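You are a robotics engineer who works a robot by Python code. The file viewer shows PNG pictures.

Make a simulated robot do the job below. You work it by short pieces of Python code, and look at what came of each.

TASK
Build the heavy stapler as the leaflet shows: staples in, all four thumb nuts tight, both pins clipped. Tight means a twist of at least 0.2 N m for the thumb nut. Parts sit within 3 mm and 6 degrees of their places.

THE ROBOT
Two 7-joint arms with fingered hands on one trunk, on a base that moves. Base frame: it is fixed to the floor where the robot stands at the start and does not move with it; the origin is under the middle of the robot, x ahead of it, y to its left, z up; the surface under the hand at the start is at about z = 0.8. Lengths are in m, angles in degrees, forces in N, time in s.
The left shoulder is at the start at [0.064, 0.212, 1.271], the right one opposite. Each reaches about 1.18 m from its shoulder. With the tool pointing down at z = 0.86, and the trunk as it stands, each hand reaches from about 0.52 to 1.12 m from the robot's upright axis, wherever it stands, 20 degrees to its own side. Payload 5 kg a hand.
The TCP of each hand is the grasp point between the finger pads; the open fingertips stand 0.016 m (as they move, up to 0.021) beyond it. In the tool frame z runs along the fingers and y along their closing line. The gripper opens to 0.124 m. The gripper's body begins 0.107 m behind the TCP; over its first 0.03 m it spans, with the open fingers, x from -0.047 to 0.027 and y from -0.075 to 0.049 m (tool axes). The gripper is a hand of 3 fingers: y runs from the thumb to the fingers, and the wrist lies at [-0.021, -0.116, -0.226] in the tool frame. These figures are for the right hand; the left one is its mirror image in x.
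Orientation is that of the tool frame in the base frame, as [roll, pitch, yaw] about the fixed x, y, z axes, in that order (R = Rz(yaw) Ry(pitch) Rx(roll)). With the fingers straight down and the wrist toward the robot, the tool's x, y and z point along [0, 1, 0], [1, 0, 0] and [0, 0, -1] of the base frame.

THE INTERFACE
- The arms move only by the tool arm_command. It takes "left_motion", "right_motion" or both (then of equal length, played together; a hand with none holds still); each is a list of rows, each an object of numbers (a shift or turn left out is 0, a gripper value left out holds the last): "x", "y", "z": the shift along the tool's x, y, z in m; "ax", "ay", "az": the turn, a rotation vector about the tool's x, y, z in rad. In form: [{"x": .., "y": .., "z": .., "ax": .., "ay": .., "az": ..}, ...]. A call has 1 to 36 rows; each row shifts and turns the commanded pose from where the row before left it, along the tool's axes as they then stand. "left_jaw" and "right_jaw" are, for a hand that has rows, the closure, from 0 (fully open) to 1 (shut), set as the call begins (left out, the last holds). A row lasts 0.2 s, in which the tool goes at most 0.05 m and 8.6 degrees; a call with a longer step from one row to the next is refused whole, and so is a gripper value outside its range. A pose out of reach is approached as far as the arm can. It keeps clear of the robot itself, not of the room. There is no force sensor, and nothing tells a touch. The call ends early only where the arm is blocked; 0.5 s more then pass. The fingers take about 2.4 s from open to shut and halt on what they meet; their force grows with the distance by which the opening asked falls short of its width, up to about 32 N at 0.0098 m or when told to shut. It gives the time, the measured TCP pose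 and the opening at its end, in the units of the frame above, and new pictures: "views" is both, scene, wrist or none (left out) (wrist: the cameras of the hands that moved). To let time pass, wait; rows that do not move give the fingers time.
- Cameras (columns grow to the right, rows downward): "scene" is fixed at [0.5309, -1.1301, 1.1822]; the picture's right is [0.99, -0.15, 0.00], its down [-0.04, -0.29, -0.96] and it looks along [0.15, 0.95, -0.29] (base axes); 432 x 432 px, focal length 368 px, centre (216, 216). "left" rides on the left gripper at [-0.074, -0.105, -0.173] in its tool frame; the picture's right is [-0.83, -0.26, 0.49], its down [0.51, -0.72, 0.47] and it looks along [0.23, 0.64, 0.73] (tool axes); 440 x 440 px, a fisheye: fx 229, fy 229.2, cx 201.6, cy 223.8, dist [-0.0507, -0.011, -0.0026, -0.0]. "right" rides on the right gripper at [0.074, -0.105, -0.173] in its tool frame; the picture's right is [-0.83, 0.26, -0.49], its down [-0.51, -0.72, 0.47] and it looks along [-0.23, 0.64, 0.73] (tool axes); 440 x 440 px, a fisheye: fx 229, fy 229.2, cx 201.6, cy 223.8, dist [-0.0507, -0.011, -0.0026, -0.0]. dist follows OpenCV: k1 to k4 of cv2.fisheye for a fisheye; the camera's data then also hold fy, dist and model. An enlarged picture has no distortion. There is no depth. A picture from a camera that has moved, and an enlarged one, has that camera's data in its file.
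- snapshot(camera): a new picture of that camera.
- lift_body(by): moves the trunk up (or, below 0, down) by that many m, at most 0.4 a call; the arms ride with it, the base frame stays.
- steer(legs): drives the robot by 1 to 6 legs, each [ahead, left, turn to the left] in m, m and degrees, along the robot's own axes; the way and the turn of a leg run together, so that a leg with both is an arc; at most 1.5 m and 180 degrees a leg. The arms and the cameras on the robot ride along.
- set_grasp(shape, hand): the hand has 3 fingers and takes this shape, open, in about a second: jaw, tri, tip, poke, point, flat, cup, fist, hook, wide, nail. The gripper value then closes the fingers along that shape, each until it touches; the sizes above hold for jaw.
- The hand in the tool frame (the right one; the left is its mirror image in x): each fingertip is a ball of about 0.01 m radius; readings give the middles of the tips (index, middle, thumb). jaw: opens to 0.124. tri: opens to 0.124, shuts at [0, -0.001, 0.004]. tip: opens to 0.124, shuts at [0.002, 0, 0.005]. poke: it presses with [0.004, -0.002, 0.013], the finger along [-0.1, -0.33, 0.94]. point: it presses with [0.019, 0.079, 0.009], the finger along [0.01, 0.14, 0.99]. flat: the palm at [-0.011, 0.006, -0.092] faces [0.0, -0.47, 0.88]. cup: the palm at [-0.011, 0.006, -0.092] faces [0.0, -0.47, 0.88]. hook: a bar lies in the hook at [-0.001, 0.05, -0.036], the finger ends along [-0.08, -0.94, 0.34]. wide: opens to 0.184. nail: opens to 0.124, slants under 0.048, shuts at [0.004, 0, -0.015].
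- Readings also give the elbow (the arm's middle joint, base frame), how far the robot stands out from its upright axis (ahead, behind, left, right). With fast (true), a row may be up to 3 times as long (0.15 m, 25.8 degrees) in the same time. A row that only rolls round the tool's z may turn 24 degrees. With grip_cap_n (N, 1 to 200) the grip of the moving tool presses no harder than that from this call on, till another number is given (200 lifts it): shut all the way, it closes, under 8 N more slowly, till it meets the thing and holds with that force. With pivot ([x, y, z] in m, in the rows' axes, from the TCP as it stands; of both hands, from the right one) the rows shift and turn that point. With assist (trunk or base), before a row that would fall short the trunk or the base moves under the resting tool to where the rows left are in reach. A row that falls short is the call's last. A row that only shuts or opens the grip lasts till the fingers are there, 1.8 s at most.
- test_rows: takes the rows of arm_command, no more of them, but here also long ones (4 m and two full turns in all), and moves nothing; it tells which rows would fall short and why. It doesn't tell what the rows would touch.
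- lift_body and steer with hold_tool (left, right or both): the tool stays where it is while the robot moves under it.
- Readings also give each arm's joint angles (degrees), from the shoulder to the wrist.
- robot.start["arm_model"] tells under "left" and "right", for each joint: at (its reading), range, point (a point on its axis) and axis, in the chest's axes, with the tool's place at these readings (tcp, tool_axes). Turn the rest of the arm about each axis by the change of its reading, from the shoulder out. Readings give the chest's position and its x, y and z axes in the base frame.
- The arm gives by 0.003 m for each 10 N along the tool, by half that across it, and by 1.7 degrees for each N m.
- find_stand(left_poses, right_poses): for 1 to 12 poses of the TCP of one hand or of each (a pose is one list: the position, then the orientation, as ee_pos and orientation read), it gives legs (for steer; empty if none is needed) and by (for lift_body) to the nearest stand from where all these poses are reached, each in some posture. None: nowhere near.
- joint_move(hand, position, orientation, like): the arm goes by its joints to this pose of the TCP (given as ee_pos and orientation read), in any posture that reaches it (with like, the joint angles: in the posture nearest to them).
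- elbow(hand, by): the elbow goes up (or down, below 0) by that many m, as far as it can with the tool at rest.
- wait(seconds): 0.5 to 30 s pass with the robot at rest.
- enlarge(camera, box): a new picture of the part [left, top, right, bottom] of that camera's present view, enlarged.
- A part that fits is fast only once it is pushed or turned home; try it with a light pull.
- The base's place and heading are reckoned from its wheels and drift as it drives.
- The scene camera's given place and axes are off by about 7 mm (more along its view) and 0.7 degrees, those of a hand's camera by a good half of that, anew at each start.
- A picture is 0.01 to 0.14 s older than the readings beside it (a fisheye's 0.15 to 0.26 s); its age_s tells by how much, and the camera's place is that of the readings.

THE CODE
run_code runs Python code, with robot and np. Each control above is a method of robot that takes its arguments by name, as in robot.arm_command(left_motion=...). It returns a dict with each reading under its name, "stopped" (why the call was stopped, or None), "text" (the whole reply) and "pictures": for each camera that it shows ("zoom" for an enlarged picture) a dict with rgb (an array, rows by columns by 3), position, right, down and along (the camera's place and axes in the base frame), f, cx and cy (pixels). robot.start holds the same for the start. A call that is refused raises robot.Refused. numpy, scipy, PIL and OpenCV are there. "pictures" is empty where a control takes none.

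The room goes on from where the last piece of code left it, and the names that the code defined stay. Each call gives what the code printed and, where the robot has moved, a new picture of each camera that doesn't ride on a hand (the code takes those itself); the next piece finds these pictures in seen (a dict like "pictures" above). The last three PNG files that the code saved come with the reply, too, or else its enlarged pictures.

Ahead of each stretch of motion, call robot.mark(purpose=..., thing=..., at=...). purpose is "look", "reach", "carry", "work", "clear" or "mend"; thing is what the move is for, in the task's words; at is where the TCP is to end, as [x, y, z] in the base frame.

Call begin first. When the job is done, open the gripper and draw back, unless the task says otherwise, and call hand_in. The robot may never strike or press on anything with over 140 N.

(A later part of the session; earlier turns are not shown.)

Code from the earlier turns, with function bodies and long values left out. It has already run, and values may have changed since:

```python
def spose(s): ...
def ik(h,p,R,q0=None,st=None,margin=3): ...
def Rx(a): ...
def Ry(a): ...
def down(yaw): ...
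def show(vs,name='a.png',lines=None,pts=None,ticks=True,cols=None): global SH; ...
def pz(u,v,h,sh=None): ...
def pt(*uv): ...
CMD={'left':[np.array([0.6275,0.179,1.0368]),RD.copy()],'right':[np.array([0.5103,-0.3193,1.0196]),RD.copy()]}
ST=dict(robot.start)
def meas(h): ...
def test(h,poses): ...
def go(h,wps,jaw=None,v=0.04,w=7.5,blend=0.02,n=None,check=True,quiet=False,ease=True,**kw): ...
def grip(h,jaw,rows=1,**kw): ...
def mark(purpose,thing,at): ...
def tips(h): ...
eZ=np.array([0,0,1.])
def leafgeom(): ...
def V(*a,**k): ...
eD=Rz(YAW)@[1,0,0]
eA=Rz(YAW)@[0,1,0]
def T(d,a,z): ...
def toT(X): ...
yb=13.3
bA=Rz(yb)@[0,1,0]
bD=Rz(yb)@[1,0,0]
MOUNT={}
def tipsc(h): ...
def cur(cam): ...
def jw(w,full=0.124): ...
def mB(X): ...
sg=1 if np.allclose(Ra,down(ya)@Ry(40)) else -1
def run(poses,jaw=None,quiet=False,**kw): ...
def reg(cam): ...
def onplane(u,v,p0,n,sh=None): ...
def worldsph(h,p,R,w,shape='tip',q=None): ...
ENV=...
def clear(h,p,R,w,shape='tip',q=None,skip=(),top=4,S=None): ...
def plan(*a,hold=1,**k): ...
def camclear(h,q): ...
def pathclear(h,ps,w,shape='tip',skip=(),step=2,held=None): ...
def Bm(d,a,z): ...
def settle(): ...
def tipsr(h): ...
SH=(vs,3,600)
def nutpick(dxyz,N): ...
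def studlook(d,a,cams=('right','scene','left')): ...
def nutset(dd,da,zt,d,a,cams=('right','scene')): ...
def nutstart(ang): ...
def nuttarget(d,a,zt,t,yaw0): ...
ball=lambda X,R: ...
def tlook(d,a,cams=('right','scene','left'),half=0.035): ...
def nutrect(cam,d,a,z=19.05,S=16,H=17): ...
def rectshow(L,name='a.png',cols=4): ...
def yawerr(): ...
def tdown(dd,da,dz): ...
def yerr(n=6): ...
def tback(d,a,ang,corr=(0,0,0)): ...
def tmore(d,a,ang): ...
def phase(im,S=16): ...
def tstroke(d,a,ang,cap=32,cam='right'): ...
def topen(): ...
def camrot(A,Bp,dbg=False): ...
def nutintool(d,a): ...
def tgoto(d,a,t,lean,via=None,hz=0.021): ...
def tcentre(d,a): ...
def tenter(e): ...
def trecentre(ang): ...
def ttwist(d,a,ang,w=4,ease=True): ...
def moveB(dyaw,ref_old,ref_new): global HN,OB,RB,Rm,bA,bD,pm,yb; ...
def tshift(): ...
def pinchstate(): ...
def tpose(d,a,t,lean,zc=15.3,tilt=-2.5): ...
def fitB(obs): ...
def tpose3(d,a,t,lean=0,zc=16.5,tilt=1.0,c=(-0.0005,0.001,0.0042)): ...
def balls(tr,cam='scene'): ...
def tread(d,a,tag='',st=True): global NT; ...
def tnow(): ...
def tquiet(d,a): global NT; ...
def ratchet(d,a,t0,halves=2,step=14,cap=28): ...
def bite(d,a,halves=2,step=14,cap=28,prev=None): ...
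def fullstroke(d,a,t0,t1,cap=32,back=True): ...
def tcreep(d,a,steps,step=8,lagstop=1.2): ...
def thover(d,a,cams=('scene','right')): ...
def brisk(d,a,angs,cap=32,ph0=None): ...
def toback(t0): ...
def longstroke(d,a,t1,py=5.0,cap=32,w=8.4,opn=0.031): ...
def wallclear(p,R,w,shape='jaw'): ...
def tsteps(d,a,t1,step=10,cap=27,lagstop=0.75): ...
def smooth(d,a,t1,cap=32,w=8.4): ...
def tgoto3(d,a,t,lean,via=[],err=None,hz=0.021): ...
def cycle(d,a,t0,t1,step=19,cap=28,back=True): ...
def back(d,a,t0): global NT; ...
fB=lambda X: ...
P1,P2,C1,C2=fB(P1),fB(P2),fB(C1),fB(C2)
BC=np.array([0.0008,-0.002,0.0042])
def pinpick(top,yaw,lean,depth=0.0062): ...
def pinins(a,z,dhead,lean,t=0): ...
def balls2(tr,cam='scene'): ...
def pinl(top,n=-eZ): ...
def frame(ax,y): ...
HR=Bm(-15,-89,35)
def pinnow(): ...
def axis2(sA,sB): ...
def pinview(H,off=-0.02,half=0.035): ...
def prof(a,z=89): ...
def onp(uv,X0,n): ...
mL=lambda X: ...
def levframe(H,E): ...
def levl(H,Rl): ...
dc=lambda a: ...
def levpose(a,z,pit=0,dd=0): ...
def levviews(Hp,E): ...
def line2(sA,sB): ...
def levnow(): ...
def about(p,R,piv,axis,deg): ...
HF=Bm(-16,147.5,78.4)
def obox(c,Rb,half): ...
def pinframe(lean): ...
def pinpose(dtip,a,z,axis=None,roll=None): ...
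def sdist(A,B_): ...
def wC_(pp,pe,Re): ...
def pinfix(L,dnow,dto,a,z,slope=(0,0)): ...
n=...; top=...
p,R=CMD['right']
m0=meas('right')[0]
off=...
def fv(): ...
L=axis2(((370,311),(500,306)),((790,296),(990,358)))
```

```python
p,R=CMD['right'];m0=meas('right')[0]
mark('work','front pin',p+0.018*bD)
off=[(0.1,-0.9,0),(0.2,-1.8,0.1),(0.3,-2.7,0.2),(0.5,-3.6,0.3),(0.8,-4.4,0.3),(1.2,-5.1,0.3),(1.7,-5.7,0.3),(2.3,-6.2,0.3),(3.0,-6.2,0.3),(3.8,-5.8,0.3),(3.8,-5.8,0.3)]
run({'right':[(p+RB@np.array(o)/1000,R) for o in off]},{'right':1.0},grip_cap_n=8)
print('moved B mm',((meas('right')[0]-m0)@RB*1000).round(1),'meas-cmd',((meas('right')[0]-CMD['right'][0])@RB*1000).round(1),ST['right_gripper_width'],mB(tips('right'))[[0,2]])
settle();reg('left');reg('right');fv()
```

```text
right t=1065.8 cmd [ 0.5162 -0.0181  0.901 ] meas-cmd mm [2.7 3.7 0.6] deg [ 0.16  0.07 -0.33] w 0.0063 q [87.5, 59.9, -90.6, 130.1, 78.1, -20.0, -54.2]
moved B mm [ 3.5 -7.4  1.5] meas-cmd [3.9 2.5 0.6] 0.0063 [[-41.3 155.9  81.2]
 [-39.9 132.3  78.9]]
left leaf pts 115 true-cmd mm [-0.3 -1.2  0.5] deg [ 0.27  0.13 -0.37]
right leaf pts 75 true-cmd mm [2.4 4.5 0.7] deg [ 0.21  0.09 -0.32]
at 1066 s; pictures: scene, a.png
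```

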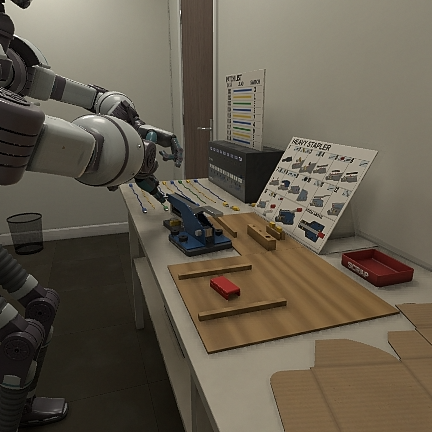

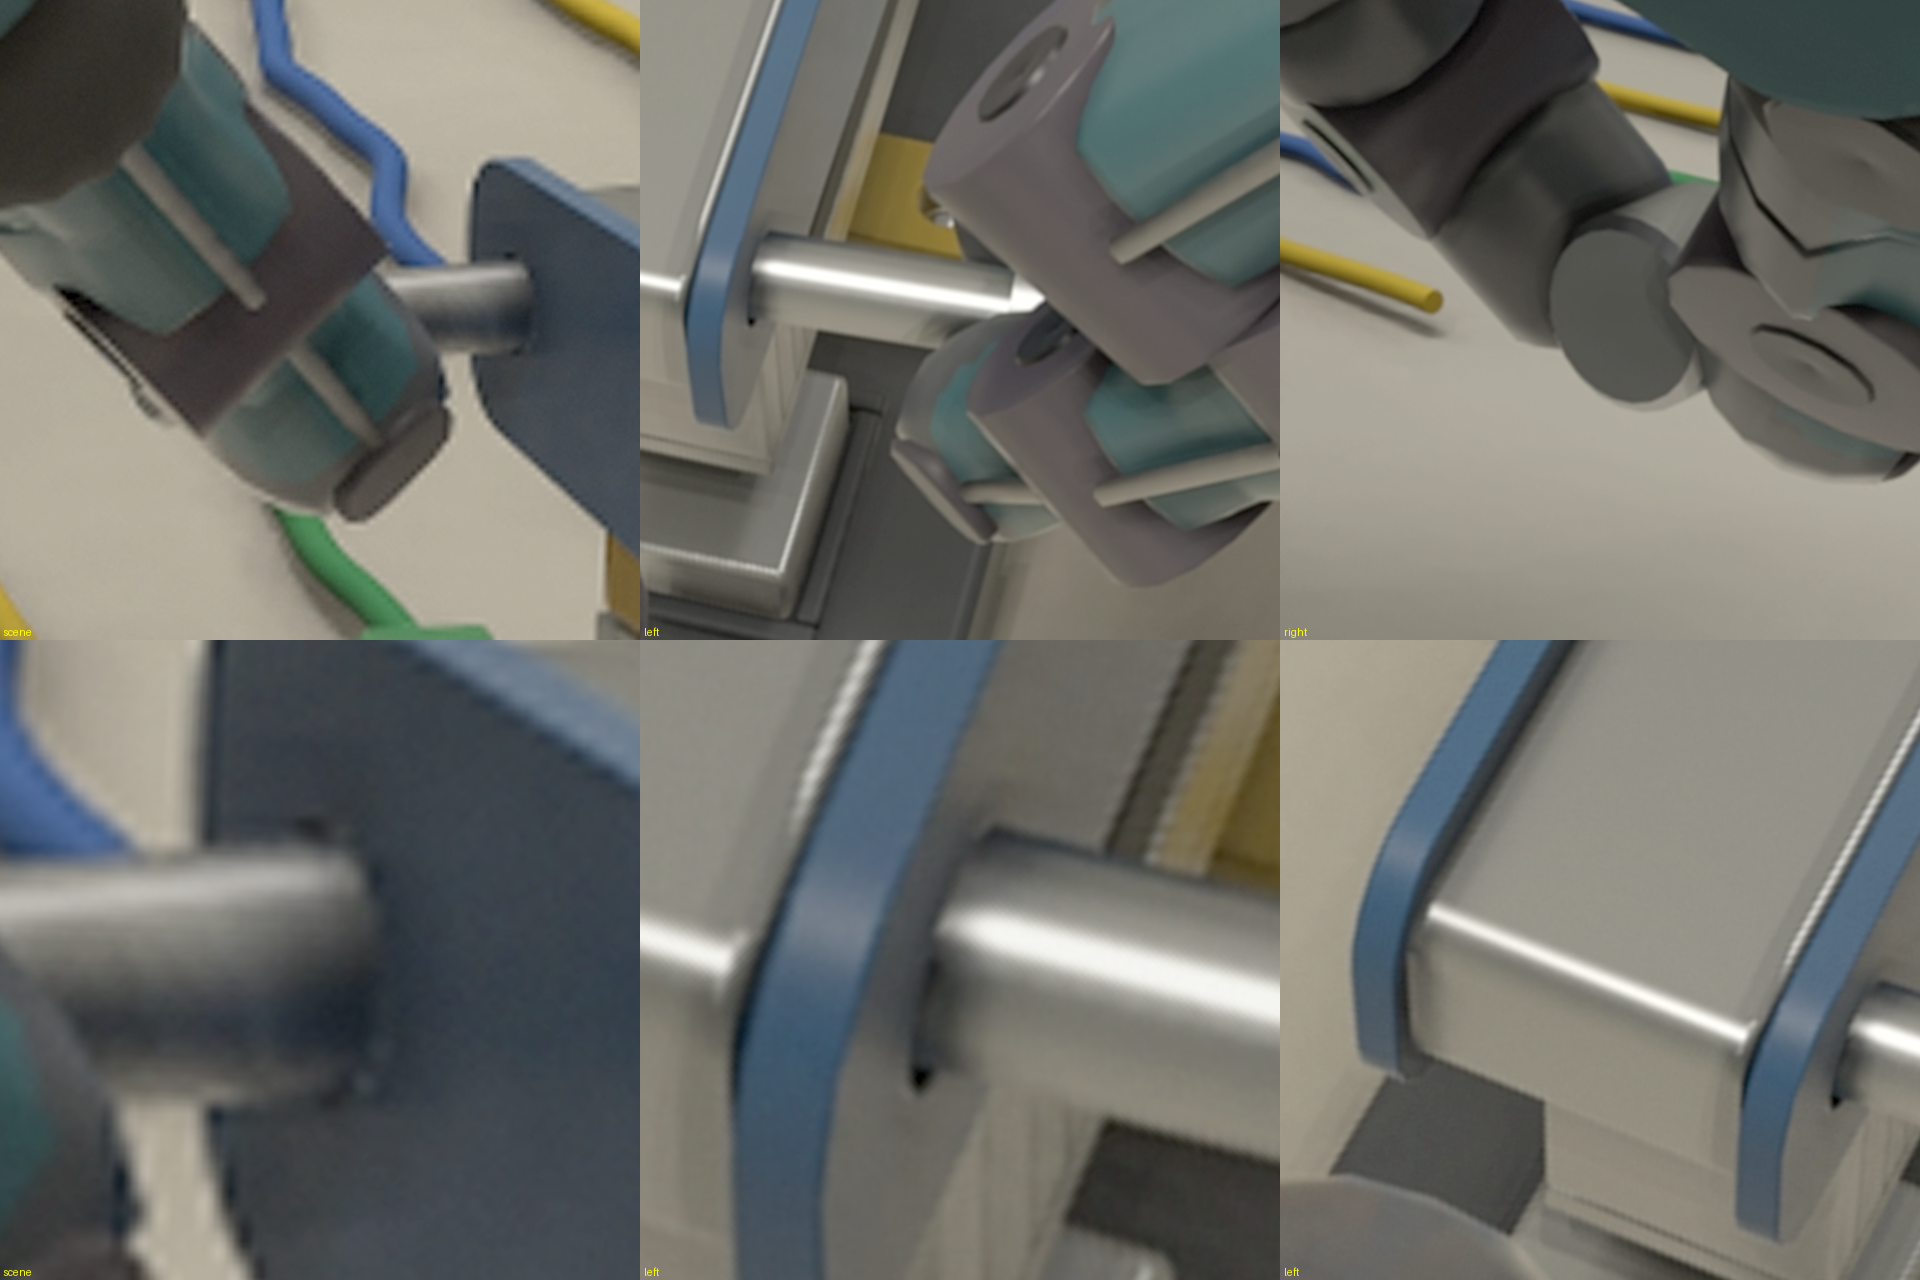

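```python
L=axis2(((430,310),(500,307)),((790,277),(950,303)))
print(L(-42),L(-16),'underside',mB(onplane(1012,292,Bm(0,0,82),eZ)))
p,R=CMD['right'];m0=meas('right')[0]
da=np.clip(147.9-L(-42)[0],-1,2.5);dz=np.clip(78.4-L(-42)[1],-1,1);print(da,dz)
q1=p+RB@np.array([3,da,dz])/1000;q2=q1+RB@np.array([10,-0.3,0])/1000
go('right',[(q1,R),(q2,R)],v=0.0015,blend=0.001,grip_cap_n=8)
print('moved B mm',((meas('right')[0]-m0)@RB*1000).round(1),'meas-cmd',((meas('right')[0]-CMD['right'][0])@RB*1000).round(1),ST['right_gripper_width'],mB(tips('right'))[[0,2]])
settle();reg('left');reg('right')
def fv(): show([V('scene',HF,0.035,640),V('left',HF+0.005*bD,0.038,640),V('right',HF-0.02*bD,0.025,640)],'a.png')
fv()
```

```text
[146.2587  79.5526] [146.7297  78.2588] underside [-38.2 145.8  82. ]
1.641309378029149 -1.0
right t=1068.8 cmd [ 0.5279 -0.0123  0.9   ] meas-cmd mm [ 2.7  4.8 -0.2] deg [ 0.15  0.16 -0.43] w 0.0063 q [87.9, 58.6, -90.3, 128.6, 79.2, -20.3, -54.8]
moved B mm [13.5  2.4 -1.8] meas-cmd [ 4.2  3.6 -0.2] 0.0063 [[-27.9 158.3  79.4]
 [-28.7 134.2  75.3]]
left leaf pts 115 true-cmd mm [-0.5 -1.3  1.1] deg [ 0.28  0.2  -0.34]
right leaf pts 72 true-cmd mm [2.1 4.8 1.1] deg [ 0.22  0.06 -0.36]
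at 1069 s; pictures: scene, a.png
```

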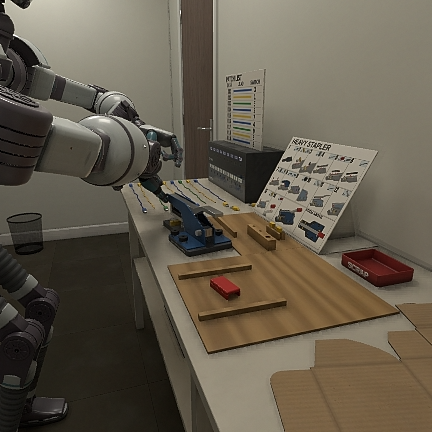

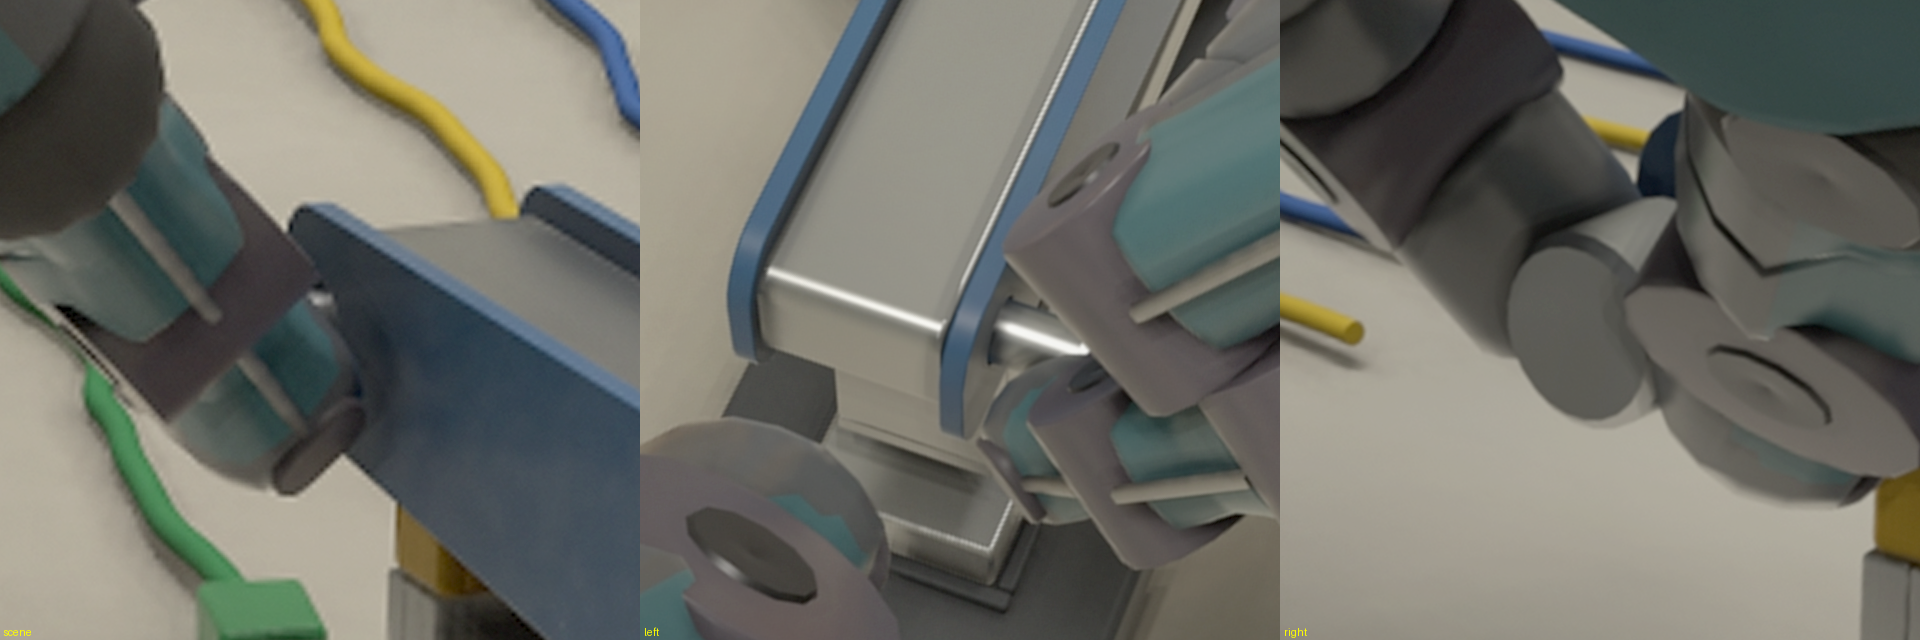

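```python
p,R=CMD['right']
q=p-0.0112*bD+0.0002*eZ
ps=[(p,R)]*2+plan('right',[(q,R)],0.005,7.5,0.01,None,hold=1)
run({'right':ps},{'right':jw(0.022)},grip_cap_n=10,quiet=True)
print(mB(tips('right'))[[0,2]])
settle();reg('left');reg('right');fv()
```

```text
[[-37.9 166.7  81.4]
 [-38.1 125.1  72.1]]
left leaf pts 115 true-cmd mm [-0.3 -1.2  0.4] deg [ 0.28  0.13 -0.37]
right leaf pts 73 true-cmd mm [1.5 4.9 0.6] deg [ 0.22  0.04 -0.36]
at 1073 s; pictures: scene, a.png
```

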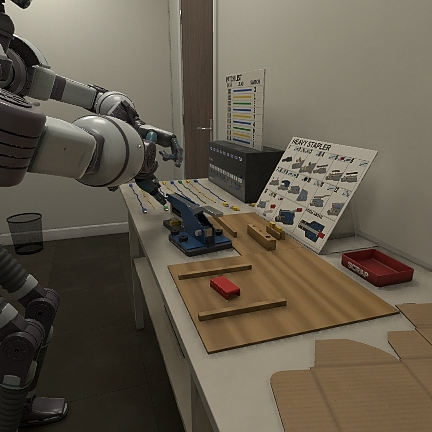

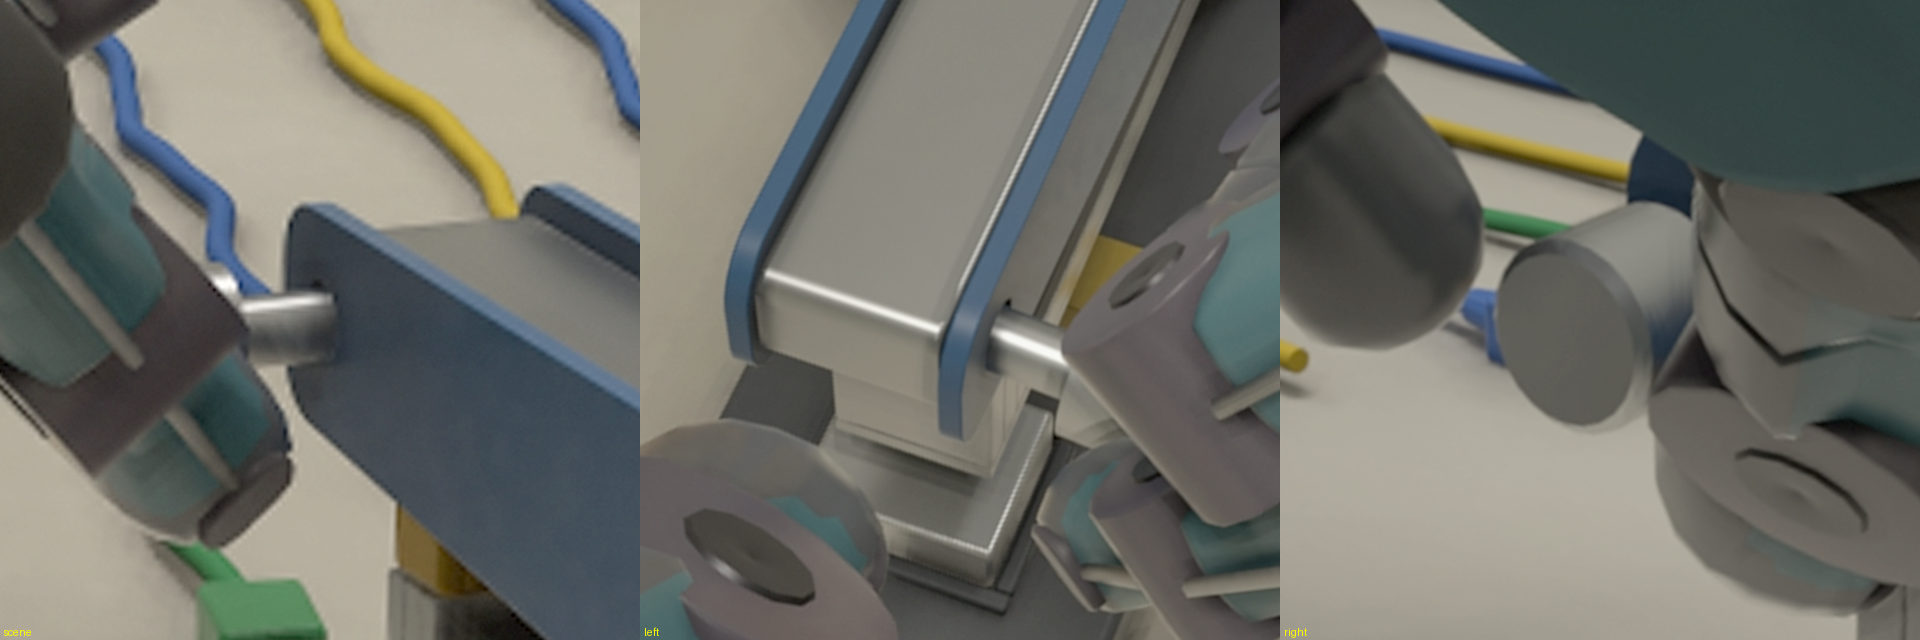

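```python
p,R=CMD['right']
q=p+RB@np.array([-0.4,0.6,0.7])/1000
run({'right':[(q,R)]},{'right':jw(0.022)},grip_cap_n=10,quiet=True)
grip('right',1.0,grip_cap_n=8,quiet=True)
p,R=CMD['right'];m0=meas('right')[0];print(ST['right_gripper_width'],mB(tips('right'))[[0,2]])
off=[(0.8,0,0),(1.7,0.1,-0.1),(2.5,0.3,-0.2),(3.1,0.5,-0.4),(3.6,0.9,-0.7),(4.0,0.3,-1.0),(4.4,-0.3,-0.7),(4.8,0.3,-0.3),(5.4,0.4,-0.3),(6.2,0.3,-0.3),(6.2,0.3,-0.3)]
run({'right':[(p+RB@np.array(o)/1000,R) for o in off]},{'right':1.0},grip_cap_n=8)
print('moved B mm',((meas('right')[0]-m0)@RB*1000).round(1),'meas-cmd',((meas('right')[0]-CMD['right'][0])@RB*1000).round(1),ST['right_gripper_width'],mB(tips('right'))[[0,2]])
settle();reg('left');reg('right');fv()
```

```text
0.0128 [[-38.6 160.7  78.6]
 [-39.  130.4  74.6]]
right t=1077.0 cmd [ 0.5225 -0.0134  0.9006] meas-cmd mm [ 1.6  2.7 -0.6] deg [ 0.25  0.08 -0.48] w 0.0 q [87.3, 59.1, -90.0, 129.4, 78.0, -20.4, -53.8]
moved B mm [ 3.7 -0.4  0.9] meas-cmd [ 2.4  1.9 -0.6] 0.0 [[-36.8 153.   77.1]
 [-35.7 135.3  76.2]]
left leaf pts 115 true-cmd mm [-0.2 -1.4  0.8] deg [ 0.29  0.15 -0.39]
right leaf pts 73 true-cmd mm [1.1 3.3 0.8] deg [ 0.17  0.18 -0.37]
at 1078 s; pictures: scene, a.png
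```

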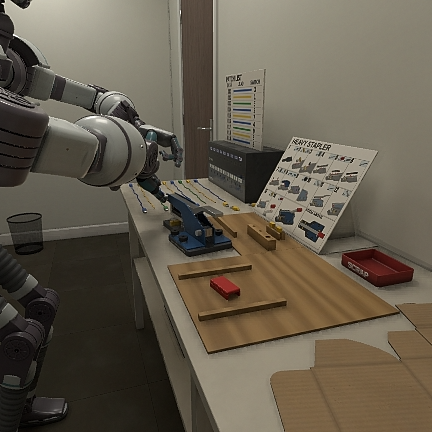

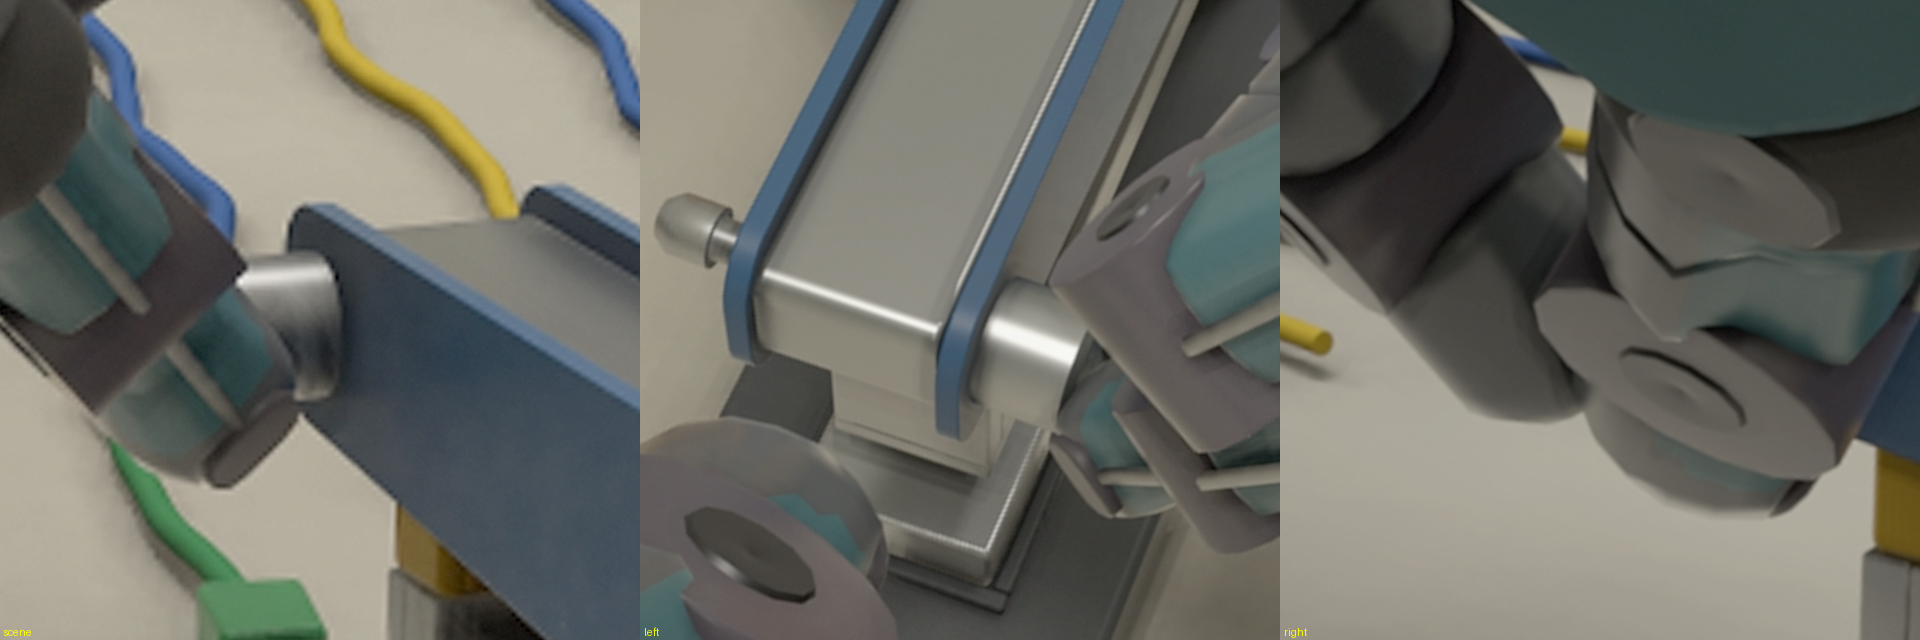

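```python
print(MOUNT['left'])
vs=[V('scene',np.array([0.85,0.05,0.86]),0.22,900),V('left',(C1+C2)/2,0.05,900)]
show(vs,'a.png')
ENV['pinF']=obox(Bm(0,147,78.4),RB,[.029,.008,.008])
def camat(h,p,R): return p+R@MOUNT[h][1]
for yaw in (10,20):
  for ln in (60,70):
    Rl_=down(yaw)@Ry(sg*ln);pl=Bm(38,410,205)-Rl_@MOUNT['left'][1]
    q,e,a=ik('left',pl,Rl_);ax=Rl_@MOUNT['left'][0][:,2];c=camat('left',pl,Rl_)
    ang=lambda X:round(np.degrees(np.arccos(ax@(X-c)/np.linalg.norm(X-c))))
    g=leafgeom()
    print(yaw,ln,mB(pl),toT(pl),np.round(q),round(e,1),'angles',ang(Bm(19,147,78)),ang(Bm(19,-89,35)),ang(g[0]+g[1]/2+g[2]/2),clear('left',pl,Rl_,0.053,q=q,top=2))
```

```text
(array([[-0.8298,  0.5074,  0.2325],
       [-0.262 , -0.722 ,  0.6403],
       [ 0.4927,  0.4704,  0.7321]]), array([-0.0738, -0.105 , -0.173 ]))
10 60 [121.  280.   54.6] [0.6455 0.0527 0.8728] [ 52.  69. -59. 119.  13. -12. 119.] 0.0 angles 39 41 27 [(58.6, 'table'), (122.1, 'boardL')]
10 70 [116.6 256.   76.5] [0.6452 0.0283 0.8947] [ 41.  64. -47. 118.  18.  -7. 115.] 0.0 angles 36 36 19 [(79.4, 'table'), (105.7, 'pinF')]
20 60 [142.3 296.4  54.6] [0.6637 0.0725 0.8728] [ 39.  66. -45. 121.   5. -21. 127.] 0.0 angles 48 49 31 [(58.6, 'table'), (138.8, 'boardL')]
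20 70 [142.1 272.   76.5] [0.6677 0.0484 0.8947] [ 30.  58. -32. 119.   9. -16. 120.] 0.0 angles 45 45 23 [(79.4, 'table'), (126.8, 'pinF')]
at 1078 s; pictures: a.png
```

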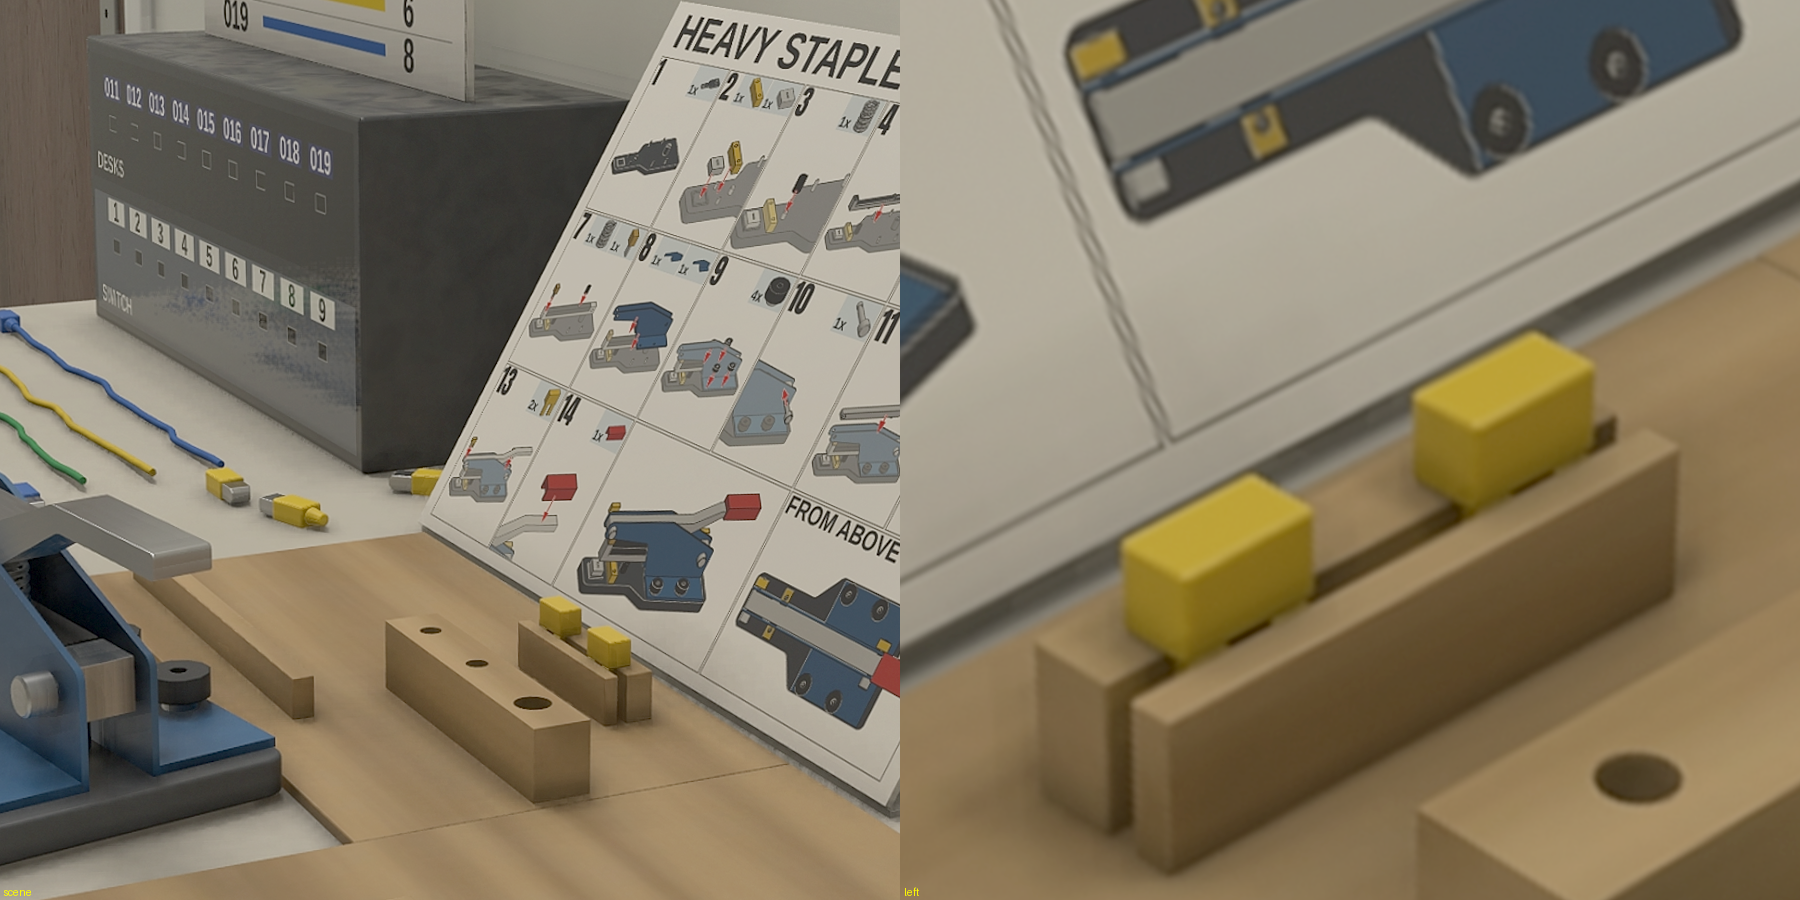

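```python
sw=pz(362,470,0.802);sw2=pz(98,315,0.802);print('switch',toT(sw),toT(sw2))
RT=np.c_[eD,eA,eZ];t1=toT(sw)
ENV['switch']=obox(T(t1[0]+0.1,t1[1]+0.25,0.89),RT,[.1,.25,.09])
Rl_=down(10)@Ry(sg*64);pl=Bm(38,410,205)-Rl_@MOUNT['left'][1]
wL=[(CMD['left'][0]+0.06*bD+0.03*bA-0.03*eZ,down(10)@Ry(sg*54)),(pl,Rl_)]
psL=plan('left',wL,0.025,5,0.03,None);SLs=pathclear('left',psL,0.053,step=1);print(test('left',psL))
p,R=CMD['right'];Bp=mB(p);print(Bp,mB(tipsc('right'))[[0,2]])
Rr=down(yb+90)@Ry(sg*38)@Rx(-5);tm=np.array([0.001,-0.001,0.004])
tf=mB(p+R@tm)
def rp(d,a,z,R_): return Bm(d,a,z)-R_@tm,R_
wR=[(p-0.02*bD,R,0.012),rp(-80,40,75,R),rp(-62,-89-3,37,Rr),(*rp(tf[0]-5,-89-3.2,36.2,Rr),0.008)]
psR=plan('right',wR,0.035,5,0.03,None);SRs=pathclear('right',psR,0.0,step=1,skip=('pinF',));print(test('right',psR),tf)
print(min(sdist(a,b) for a in SLs for b in SRs))
```

```text
switch [0.8762 0.0734 0.802 ] [0.8758 0.5443 0.802 ]
left 9 rows; ik err 1.1 end q [ 40.  65. -45. 118.  30. -11. 100.] cam 101 [('table', (67.1, 7)), ('pinF', (93.0, 0)), ('plateA', (94.4, 0)), ('plateB', (94.5, 0))]
True
[-38.9 143.2  82.3] [[-39.3 151.1  77.6]
 [-38.4 134.3  77.7]]
right 14 rows; ik err 0.0 end q [  39.   62.  -28.  114.  102.  -54. -105.] cam 58 [('pinR', (2.7, 12)), ('nutA', (11.7, 10)), ('plateA', (14.8, 0)), ('lever', (18.2, 0))]
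True [-37.5 143.2  78.3]
57.816792763543305
at 1078 s; pictures: scene
```

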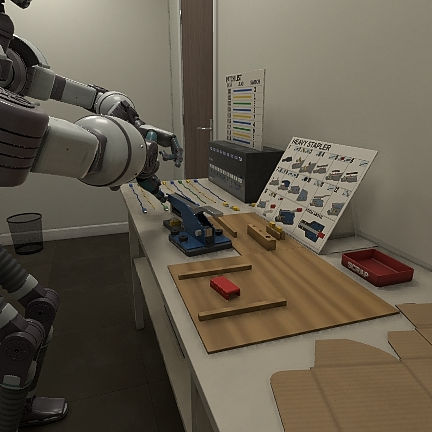

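```python
wR2=wR[:-1]+[(*rp(-42,-92.2,36.2,Rr),0.008),(*rp(-35.8,-92.2,36.2,Rr),0.002)]
psR=plan('right',wR2,0.035,5,0.03,None)
mark('work','rear pin',psR[-1][0])
run({'right':psR,'left':psL},{'right':1.0},grip_cap_n=12)
print('meas-cmd',((meas('right')[0]-CMD['right'][0])@RB*1000).round(1),mB(tips('right'))[[0,2]])
settle();reg('left');reg('right')
GF=Bm(19,146.3,78.4);GR=Bm(20,-90,35)
show([V('left',GF,0.02,640),V('left',GR,0.02,640),V('scene',HR,0.03,640),V('left',(C1+C2)/2,0.04,640),V('scene',(C1+C2)/2,0.03,640),V('right',HR,0.03,640)],'a.png')
```

```text
right t=1081.7 cmd [ 0.6055 -0.2329  0.8583] meas-cmd mm [-1.4  2.9 -1.3] deg [ 0.23  0.3  -0.02] w 0.0 q [82.1, 72.7, -82.3, 113.7, 122.7, -34.7, -115.3]
left t=1081.7 cmd [0.6265 0.1605 0.8811] meas-cmd mm [-0.7  1.   1. ] deg [0.38 0.16 0.02] w 0.0534 q [59.6, 69.8, -68.7, 118.6, -12.8, -10.2, 148.7]
meas-cmd [-0.3  3.2 -1.3] [[-38.4 -81.5  32.6]
 [-37.8 -96.8  34.7]]
left leaf pts 115 true-cmd mm [-0.2  0.6  1.6] deg [ 0.37  0.23 -0.03]
right leaf pts 98 true-cmd mm [-2.3  3.4 -0.1] deg [ 0.32  0.38 -0.15]
at 1082 s; pictures: scene, a.png
```

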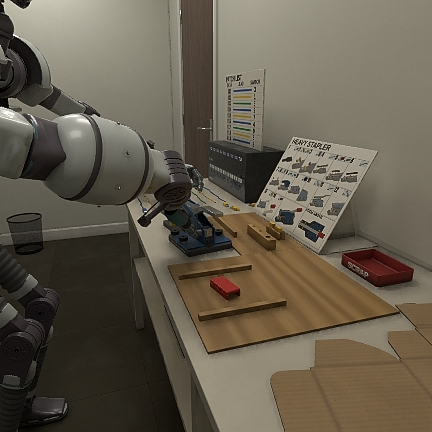

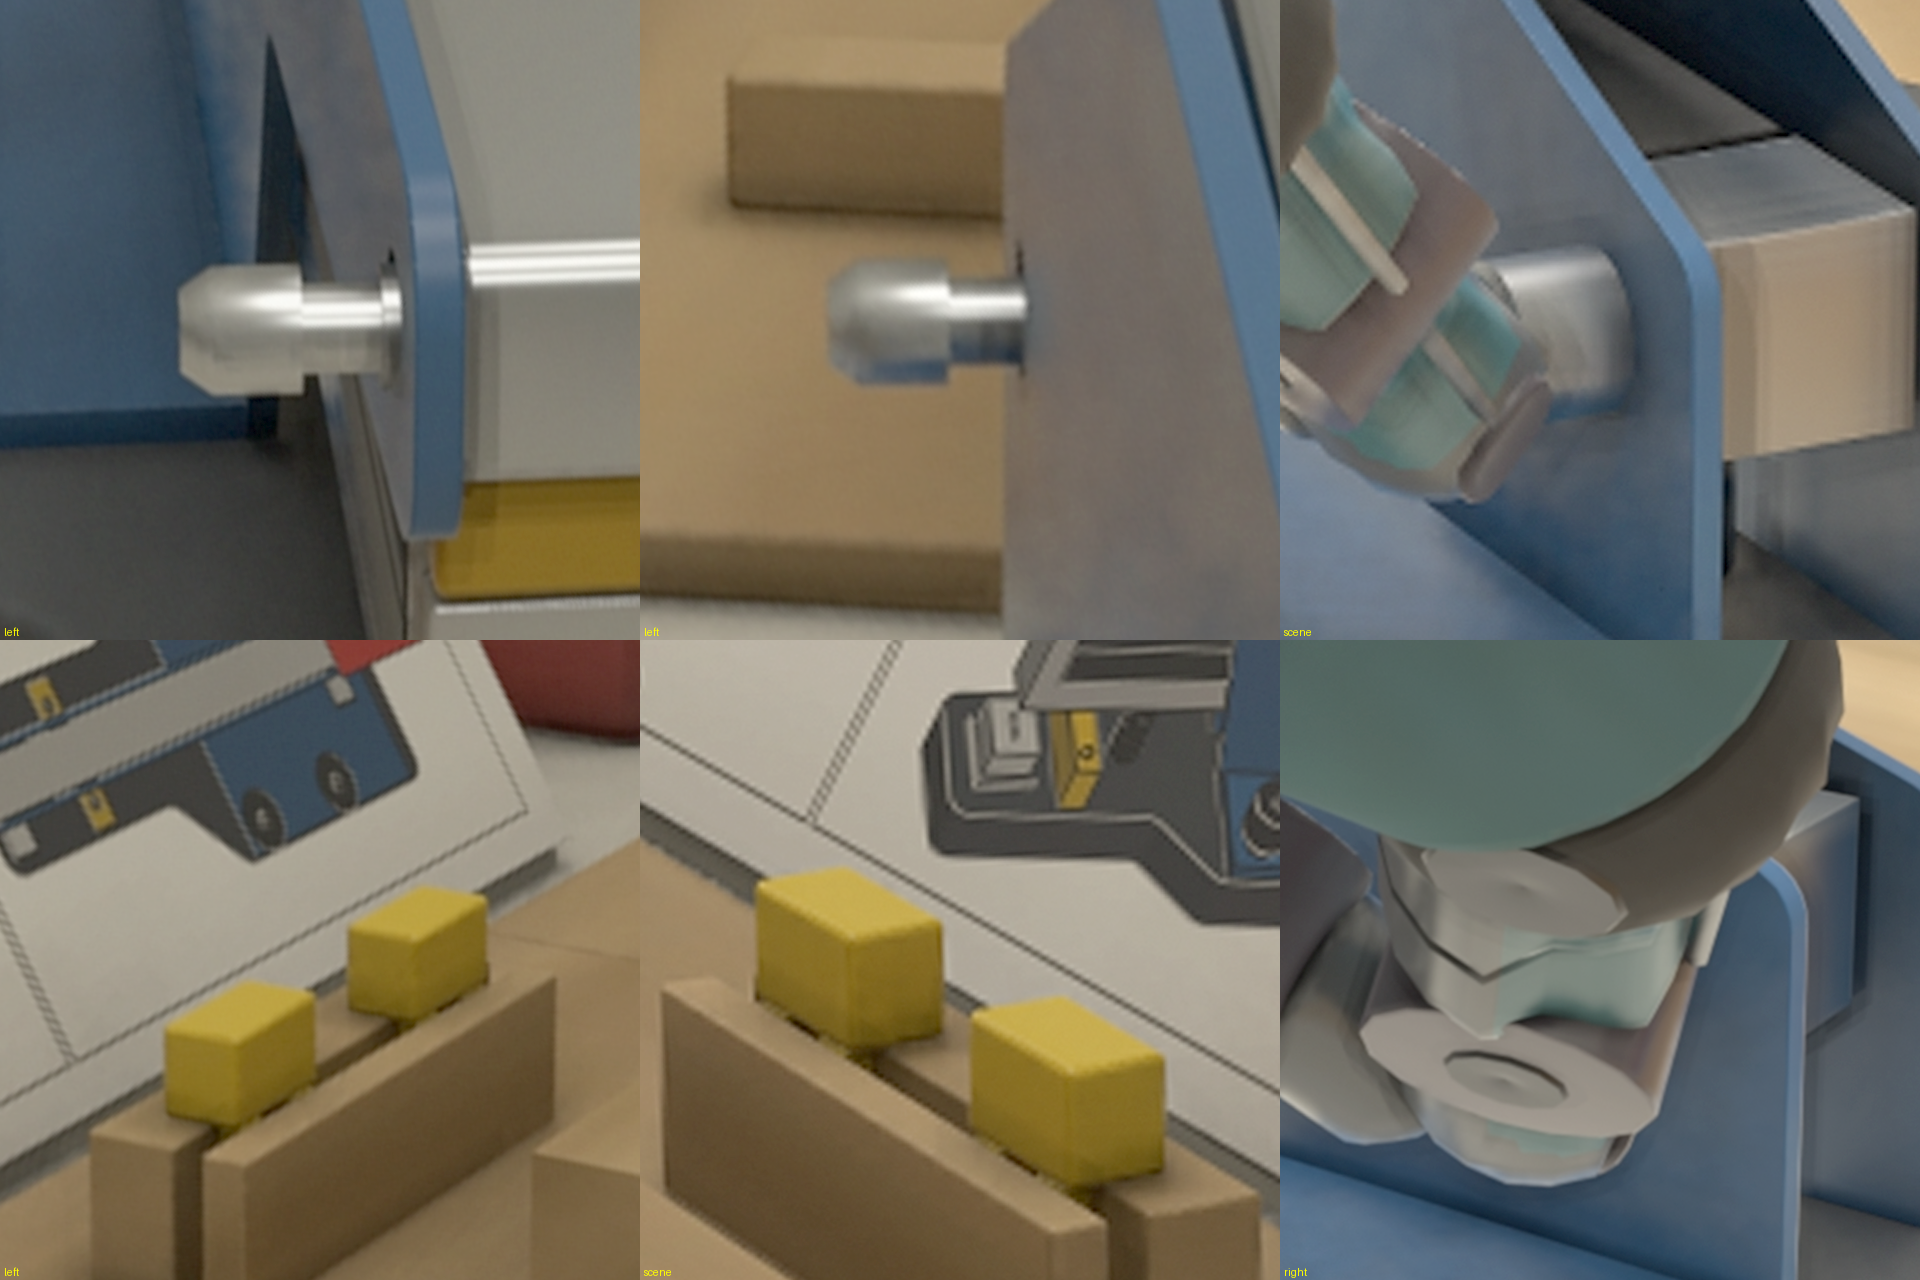

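```python
cs={}
for nm,pairs in (('C1',[((237,1042),(757,883)),((166,1029),(843,868)),((250,981),(942,922)),((315,992),(851,938))]),('C2',[((413,937),(973,1012)),((349,927),(1062,996)),((427,886),(1165,1055)),((487,897),(1072,1073))])):
    X=np.array([pt(*x)[0] for x in pairs]);cs[nm]=X;v=X[0]+X[1]-X[2]-X[3];w_=X[1]+X[2]-X[0]-X[3]
    print(nm,X.mean(0),'len %.1f thick %.1f yaw %.1f'%(np.linalg.norm(v)*500,np.linalg.norm(w_)*500,np.degrees(np.arctan2(-v[0],v[1]))),X[:,2].round(4),'tilt',np.degrees(w_[2]/np.linalg.norm(w_)).round(1))
b=pt((237,1127),(757,997));print('head bottom',b)
C1,C2=cs['C1'].mean(0),cs['C2'].mean(0);print('line yaw',np.degrees(np.arctan2(-(C1-C2)[0],(C1-C2)[1])))
for nm,uv,a in (('F groove out',(302,328),146.3),('F groove in',(383,328),146.3),('F plate',(400,328),146.3),('R groove out',(948,322),-90),('R plate',(1022,322),-90)): print(nm,mB(onplane(*uv,Bm(0,a,0),bA)))
print(mB(spose(cur('left'))[1]))
```

```text
C1 [ 0.8494 -0.1343  0.8393] len 19.5 thick 9.5 yaw 10.7 [0.8392 0.8392 0.8393 0.8394] tilt -0.2
C2 [ 0.8569 -0.1777  0.8393] len 19.7 thick 9.3 yaw 9.4 [0.8393 0.8393 0.8394 0.8392] tilt 0.1
head bottom (array([ 0.843, -0.126,  0.828]), [0.0002, 0.0002])
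line yaw 9.814368876628329
F groove out [ 20.1 146.3  77.9]
F groove in [ 15.  146.3  77.7]
F plate [ 14.  146.3  77.6]
R groove out [ 20.8 -90.   34.9]
R plate [ 16.1 -90.   34.8]
[ 40.  404.9 206.6]
at 1082 s; pictures: none, as the robot has not moved
```

```python
yc=9.8;cD=np.array([np.cos(np.radians(yc)),np.sin(np.radians(yc)),0]);cA=np.cross(eZ,cD);RC=np.c_[cD,cA,eZ]
mC=lambda X:((np.asarray(X)-C1)@RC*1000).round(1)
x,res=pt((243,1163),(664,990));print('near rail outer front',mC(x),res);zh=x[2]
x,res=pt((555,979),(1053,1236));print('near rail outer rear',mC(x),res)
for nm,uv in (('near inner',(205,1152)),('far inner',(175,1148)),('far outer',(93,1133)),('S near inner',(1105,1219)),('S far inner',(1148,1213)),('S far outer',(1260,1192))): print(nm,mC(pz(*uv,zh)))
print(mC(C2))
Rg=down(yc);print(clear('right',C1+0.0025*eZ,Rg,0.02,'tip',top=5))
for ln in (-20,-30,-35):
    R_=down(yc+90)@Ry(sg*ln);q,e,a=ik('right',C2,R_,[90,55,-90,100,110,-50,-80]);print(ln,np.round(q),round(e,1),camclear('right',q),clear('right',C2+0.002*eZ,R_,0.03,'tip',q=q,top=4))
```

```text
near rail outer front [-10.8  17.5 -12. ] [0.0003, 0.0003]
near rail outer rear [-10.9 -61.5 -12.4] [0.0001, 0.0001]
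near inner [ -4.6  16.3 -12. ]
far inner [ -0.8  17.  -12. ]
far outer [ 10.3  17.7 -12. ]
S near inner [ -5.  -60.6 -12. ]
S far inner [ -0.7 -61.  -12. ]
S far outer [ 11.1 -60.7 -12. ]
[  0.  -44.1   0. ]
[(3.3, 'clip1'), (3.6, 'clipholder'), (13.4, 'pinholder'), (19.7, 'leaflet'), (21.6, 'boardL')]
-20 [100.   8. -82.   9. 115. -98. -94.] 6.7 -7 [(-2.7, 'clip1'), (0.6, 'clipholder'), (3.3, 'clip2'), (21.3, 'boardL')]
-30 [ 100.    8.  -82.    9.  115. -101.  -89.] 22.0 -16 [(-16.5, 'leaflet'), (-2.8, 'clip1'), (1.2, 'clipholder'), (3.3, 'clip2')]
-35 [ 100.    8.  -82.    9.  115. -102.  -86.] 29.7 -21 [(-36.1, 'leaflet'), (-2.8, 'clip1'), (1.5, 'clipholder'), (3.3, 'clip2')]
at 1082 s; pictures: none, as the robot has not moved
```

```python
ENV['clipholder']=obox(C1+RC@[0,-.022,-.022],RC,[.0108,.0395,.0102])
ENV['clip1']=obox(C1-0.0058*eZ,RC,[.0052,.0102,.0061]);ENV['clip2']=obox(C2-0.0058*eZ,RC,[.0052,.0102,.0061])
for ln in (0,10):
    R_=down(yc+90)@Ry(sg*ln);q,e,a=ik('right',C2,R_,[90,55,-90,100,110,-50,-80]);print(ln,np.round(q),round(e,1),camclear('right',q),clear('right',C2+0.002*eZ,R_,0.03,'tip',q=q,top=4))
p,R=CMD['right'];Rg=down(yc)
g1=C1+np.array([0,0,-0.0027+0.001])-Rg@BC   # true TCP for the pinch
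hov=g1+0.018*eZ-np.array([0.001,0.003,-0.002])
wR=[(p-0.018*bD+0.004*eZ,R,0.012),(p-0.035*bD+0.075*eZ,down(98)@Ry(sg*30)),(np.array([0.665,-0.21,0.985]),down(55)@Ry(sg*14)),(hov+np.array([-0.03,-0.005,0.06]),down(14)),(hov,Rg,0.015)]
psR=plan('right',wR,0.04,7.5,0.03,None);SRs=pathclear('right',psR,0.022,step=1,skip=('pinR',));print(test('right',psR))
SL=worldsph('left',*CMD['left'],0.053,'tip',ST['left_joint angles']);print(min(sdist(S,SL) for S in SRs))
```

```text
0 [ 96.  29. -79.  50. 113. -76. -86.] 0.0 17 [(-4.1, 'clip1'), (-0.2, 'clipholder'), (4.3, 'clip2'), (21.1, 'boardL')]
10 [ 94.  35. -77.  62. 111. -66. -87.] 0.0 34 [(-4.3, 'clip1'), (-0.3, 'clipholder'), (4.3, 'clip2'), (21.0, 'boardL')]
right 23 rows; ik err 0.0 end q [ 87.  38. -72.  90.  44. -62.  44.] cam 101 [('nutA', (10.6, 0)), ('plateA', (12.2, 0)), ('clip1', (13.7, 21)), ('mag', (17.6, 0))]
True
267.3480886817225
at 1082 s; pictures: scene
```

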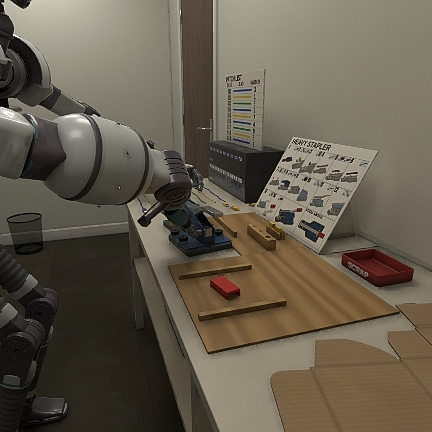

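```python
mark('reach','clip',g1)
ps=psR[:3];run({'right':ps},{'right':1.0},quiet=True,grip_cap_n=12)
run({'right':psR[3:]},{'right':jw(0.021)},grip_cap_n=12)
settle();reg('right');reg('left')
tp=tipsr('right');print(mC(tp[[0,2]]),ST['right_gripper_width'])
vs=[V(c_,C1+0.006*eZ,0.035,640) for c_ in('scene','left','right')]
show(vs,'a.png',pts=[*cs['C1'],tp[0],tp[2]])
```

```text
right t=1087.5 cmd [ 0.8505 -0.1378  0.8618] meas-cmd mm [ 3.6  3.9 -0.2] deg [ 0.28  0.15 -0.2 ] w 0.0199 q [92.1, 39.2, -79.6, 89.5, 46.6, -58.7, 48.2]
right leaf pts 82 true-cmd mm [2.2 3.5 0.3] deg [ 0.34  0.06 -0.14]
left leaf pts 95 true-cmd mm [0.8 1.  1. ] deg [ 0.36  0.28 -0.04]
[[ 23.3   1.3  17.3]
 [-17.1  -0.8  19.1]] 0.0199
at 1088 s; pictures: scene, a.png
```

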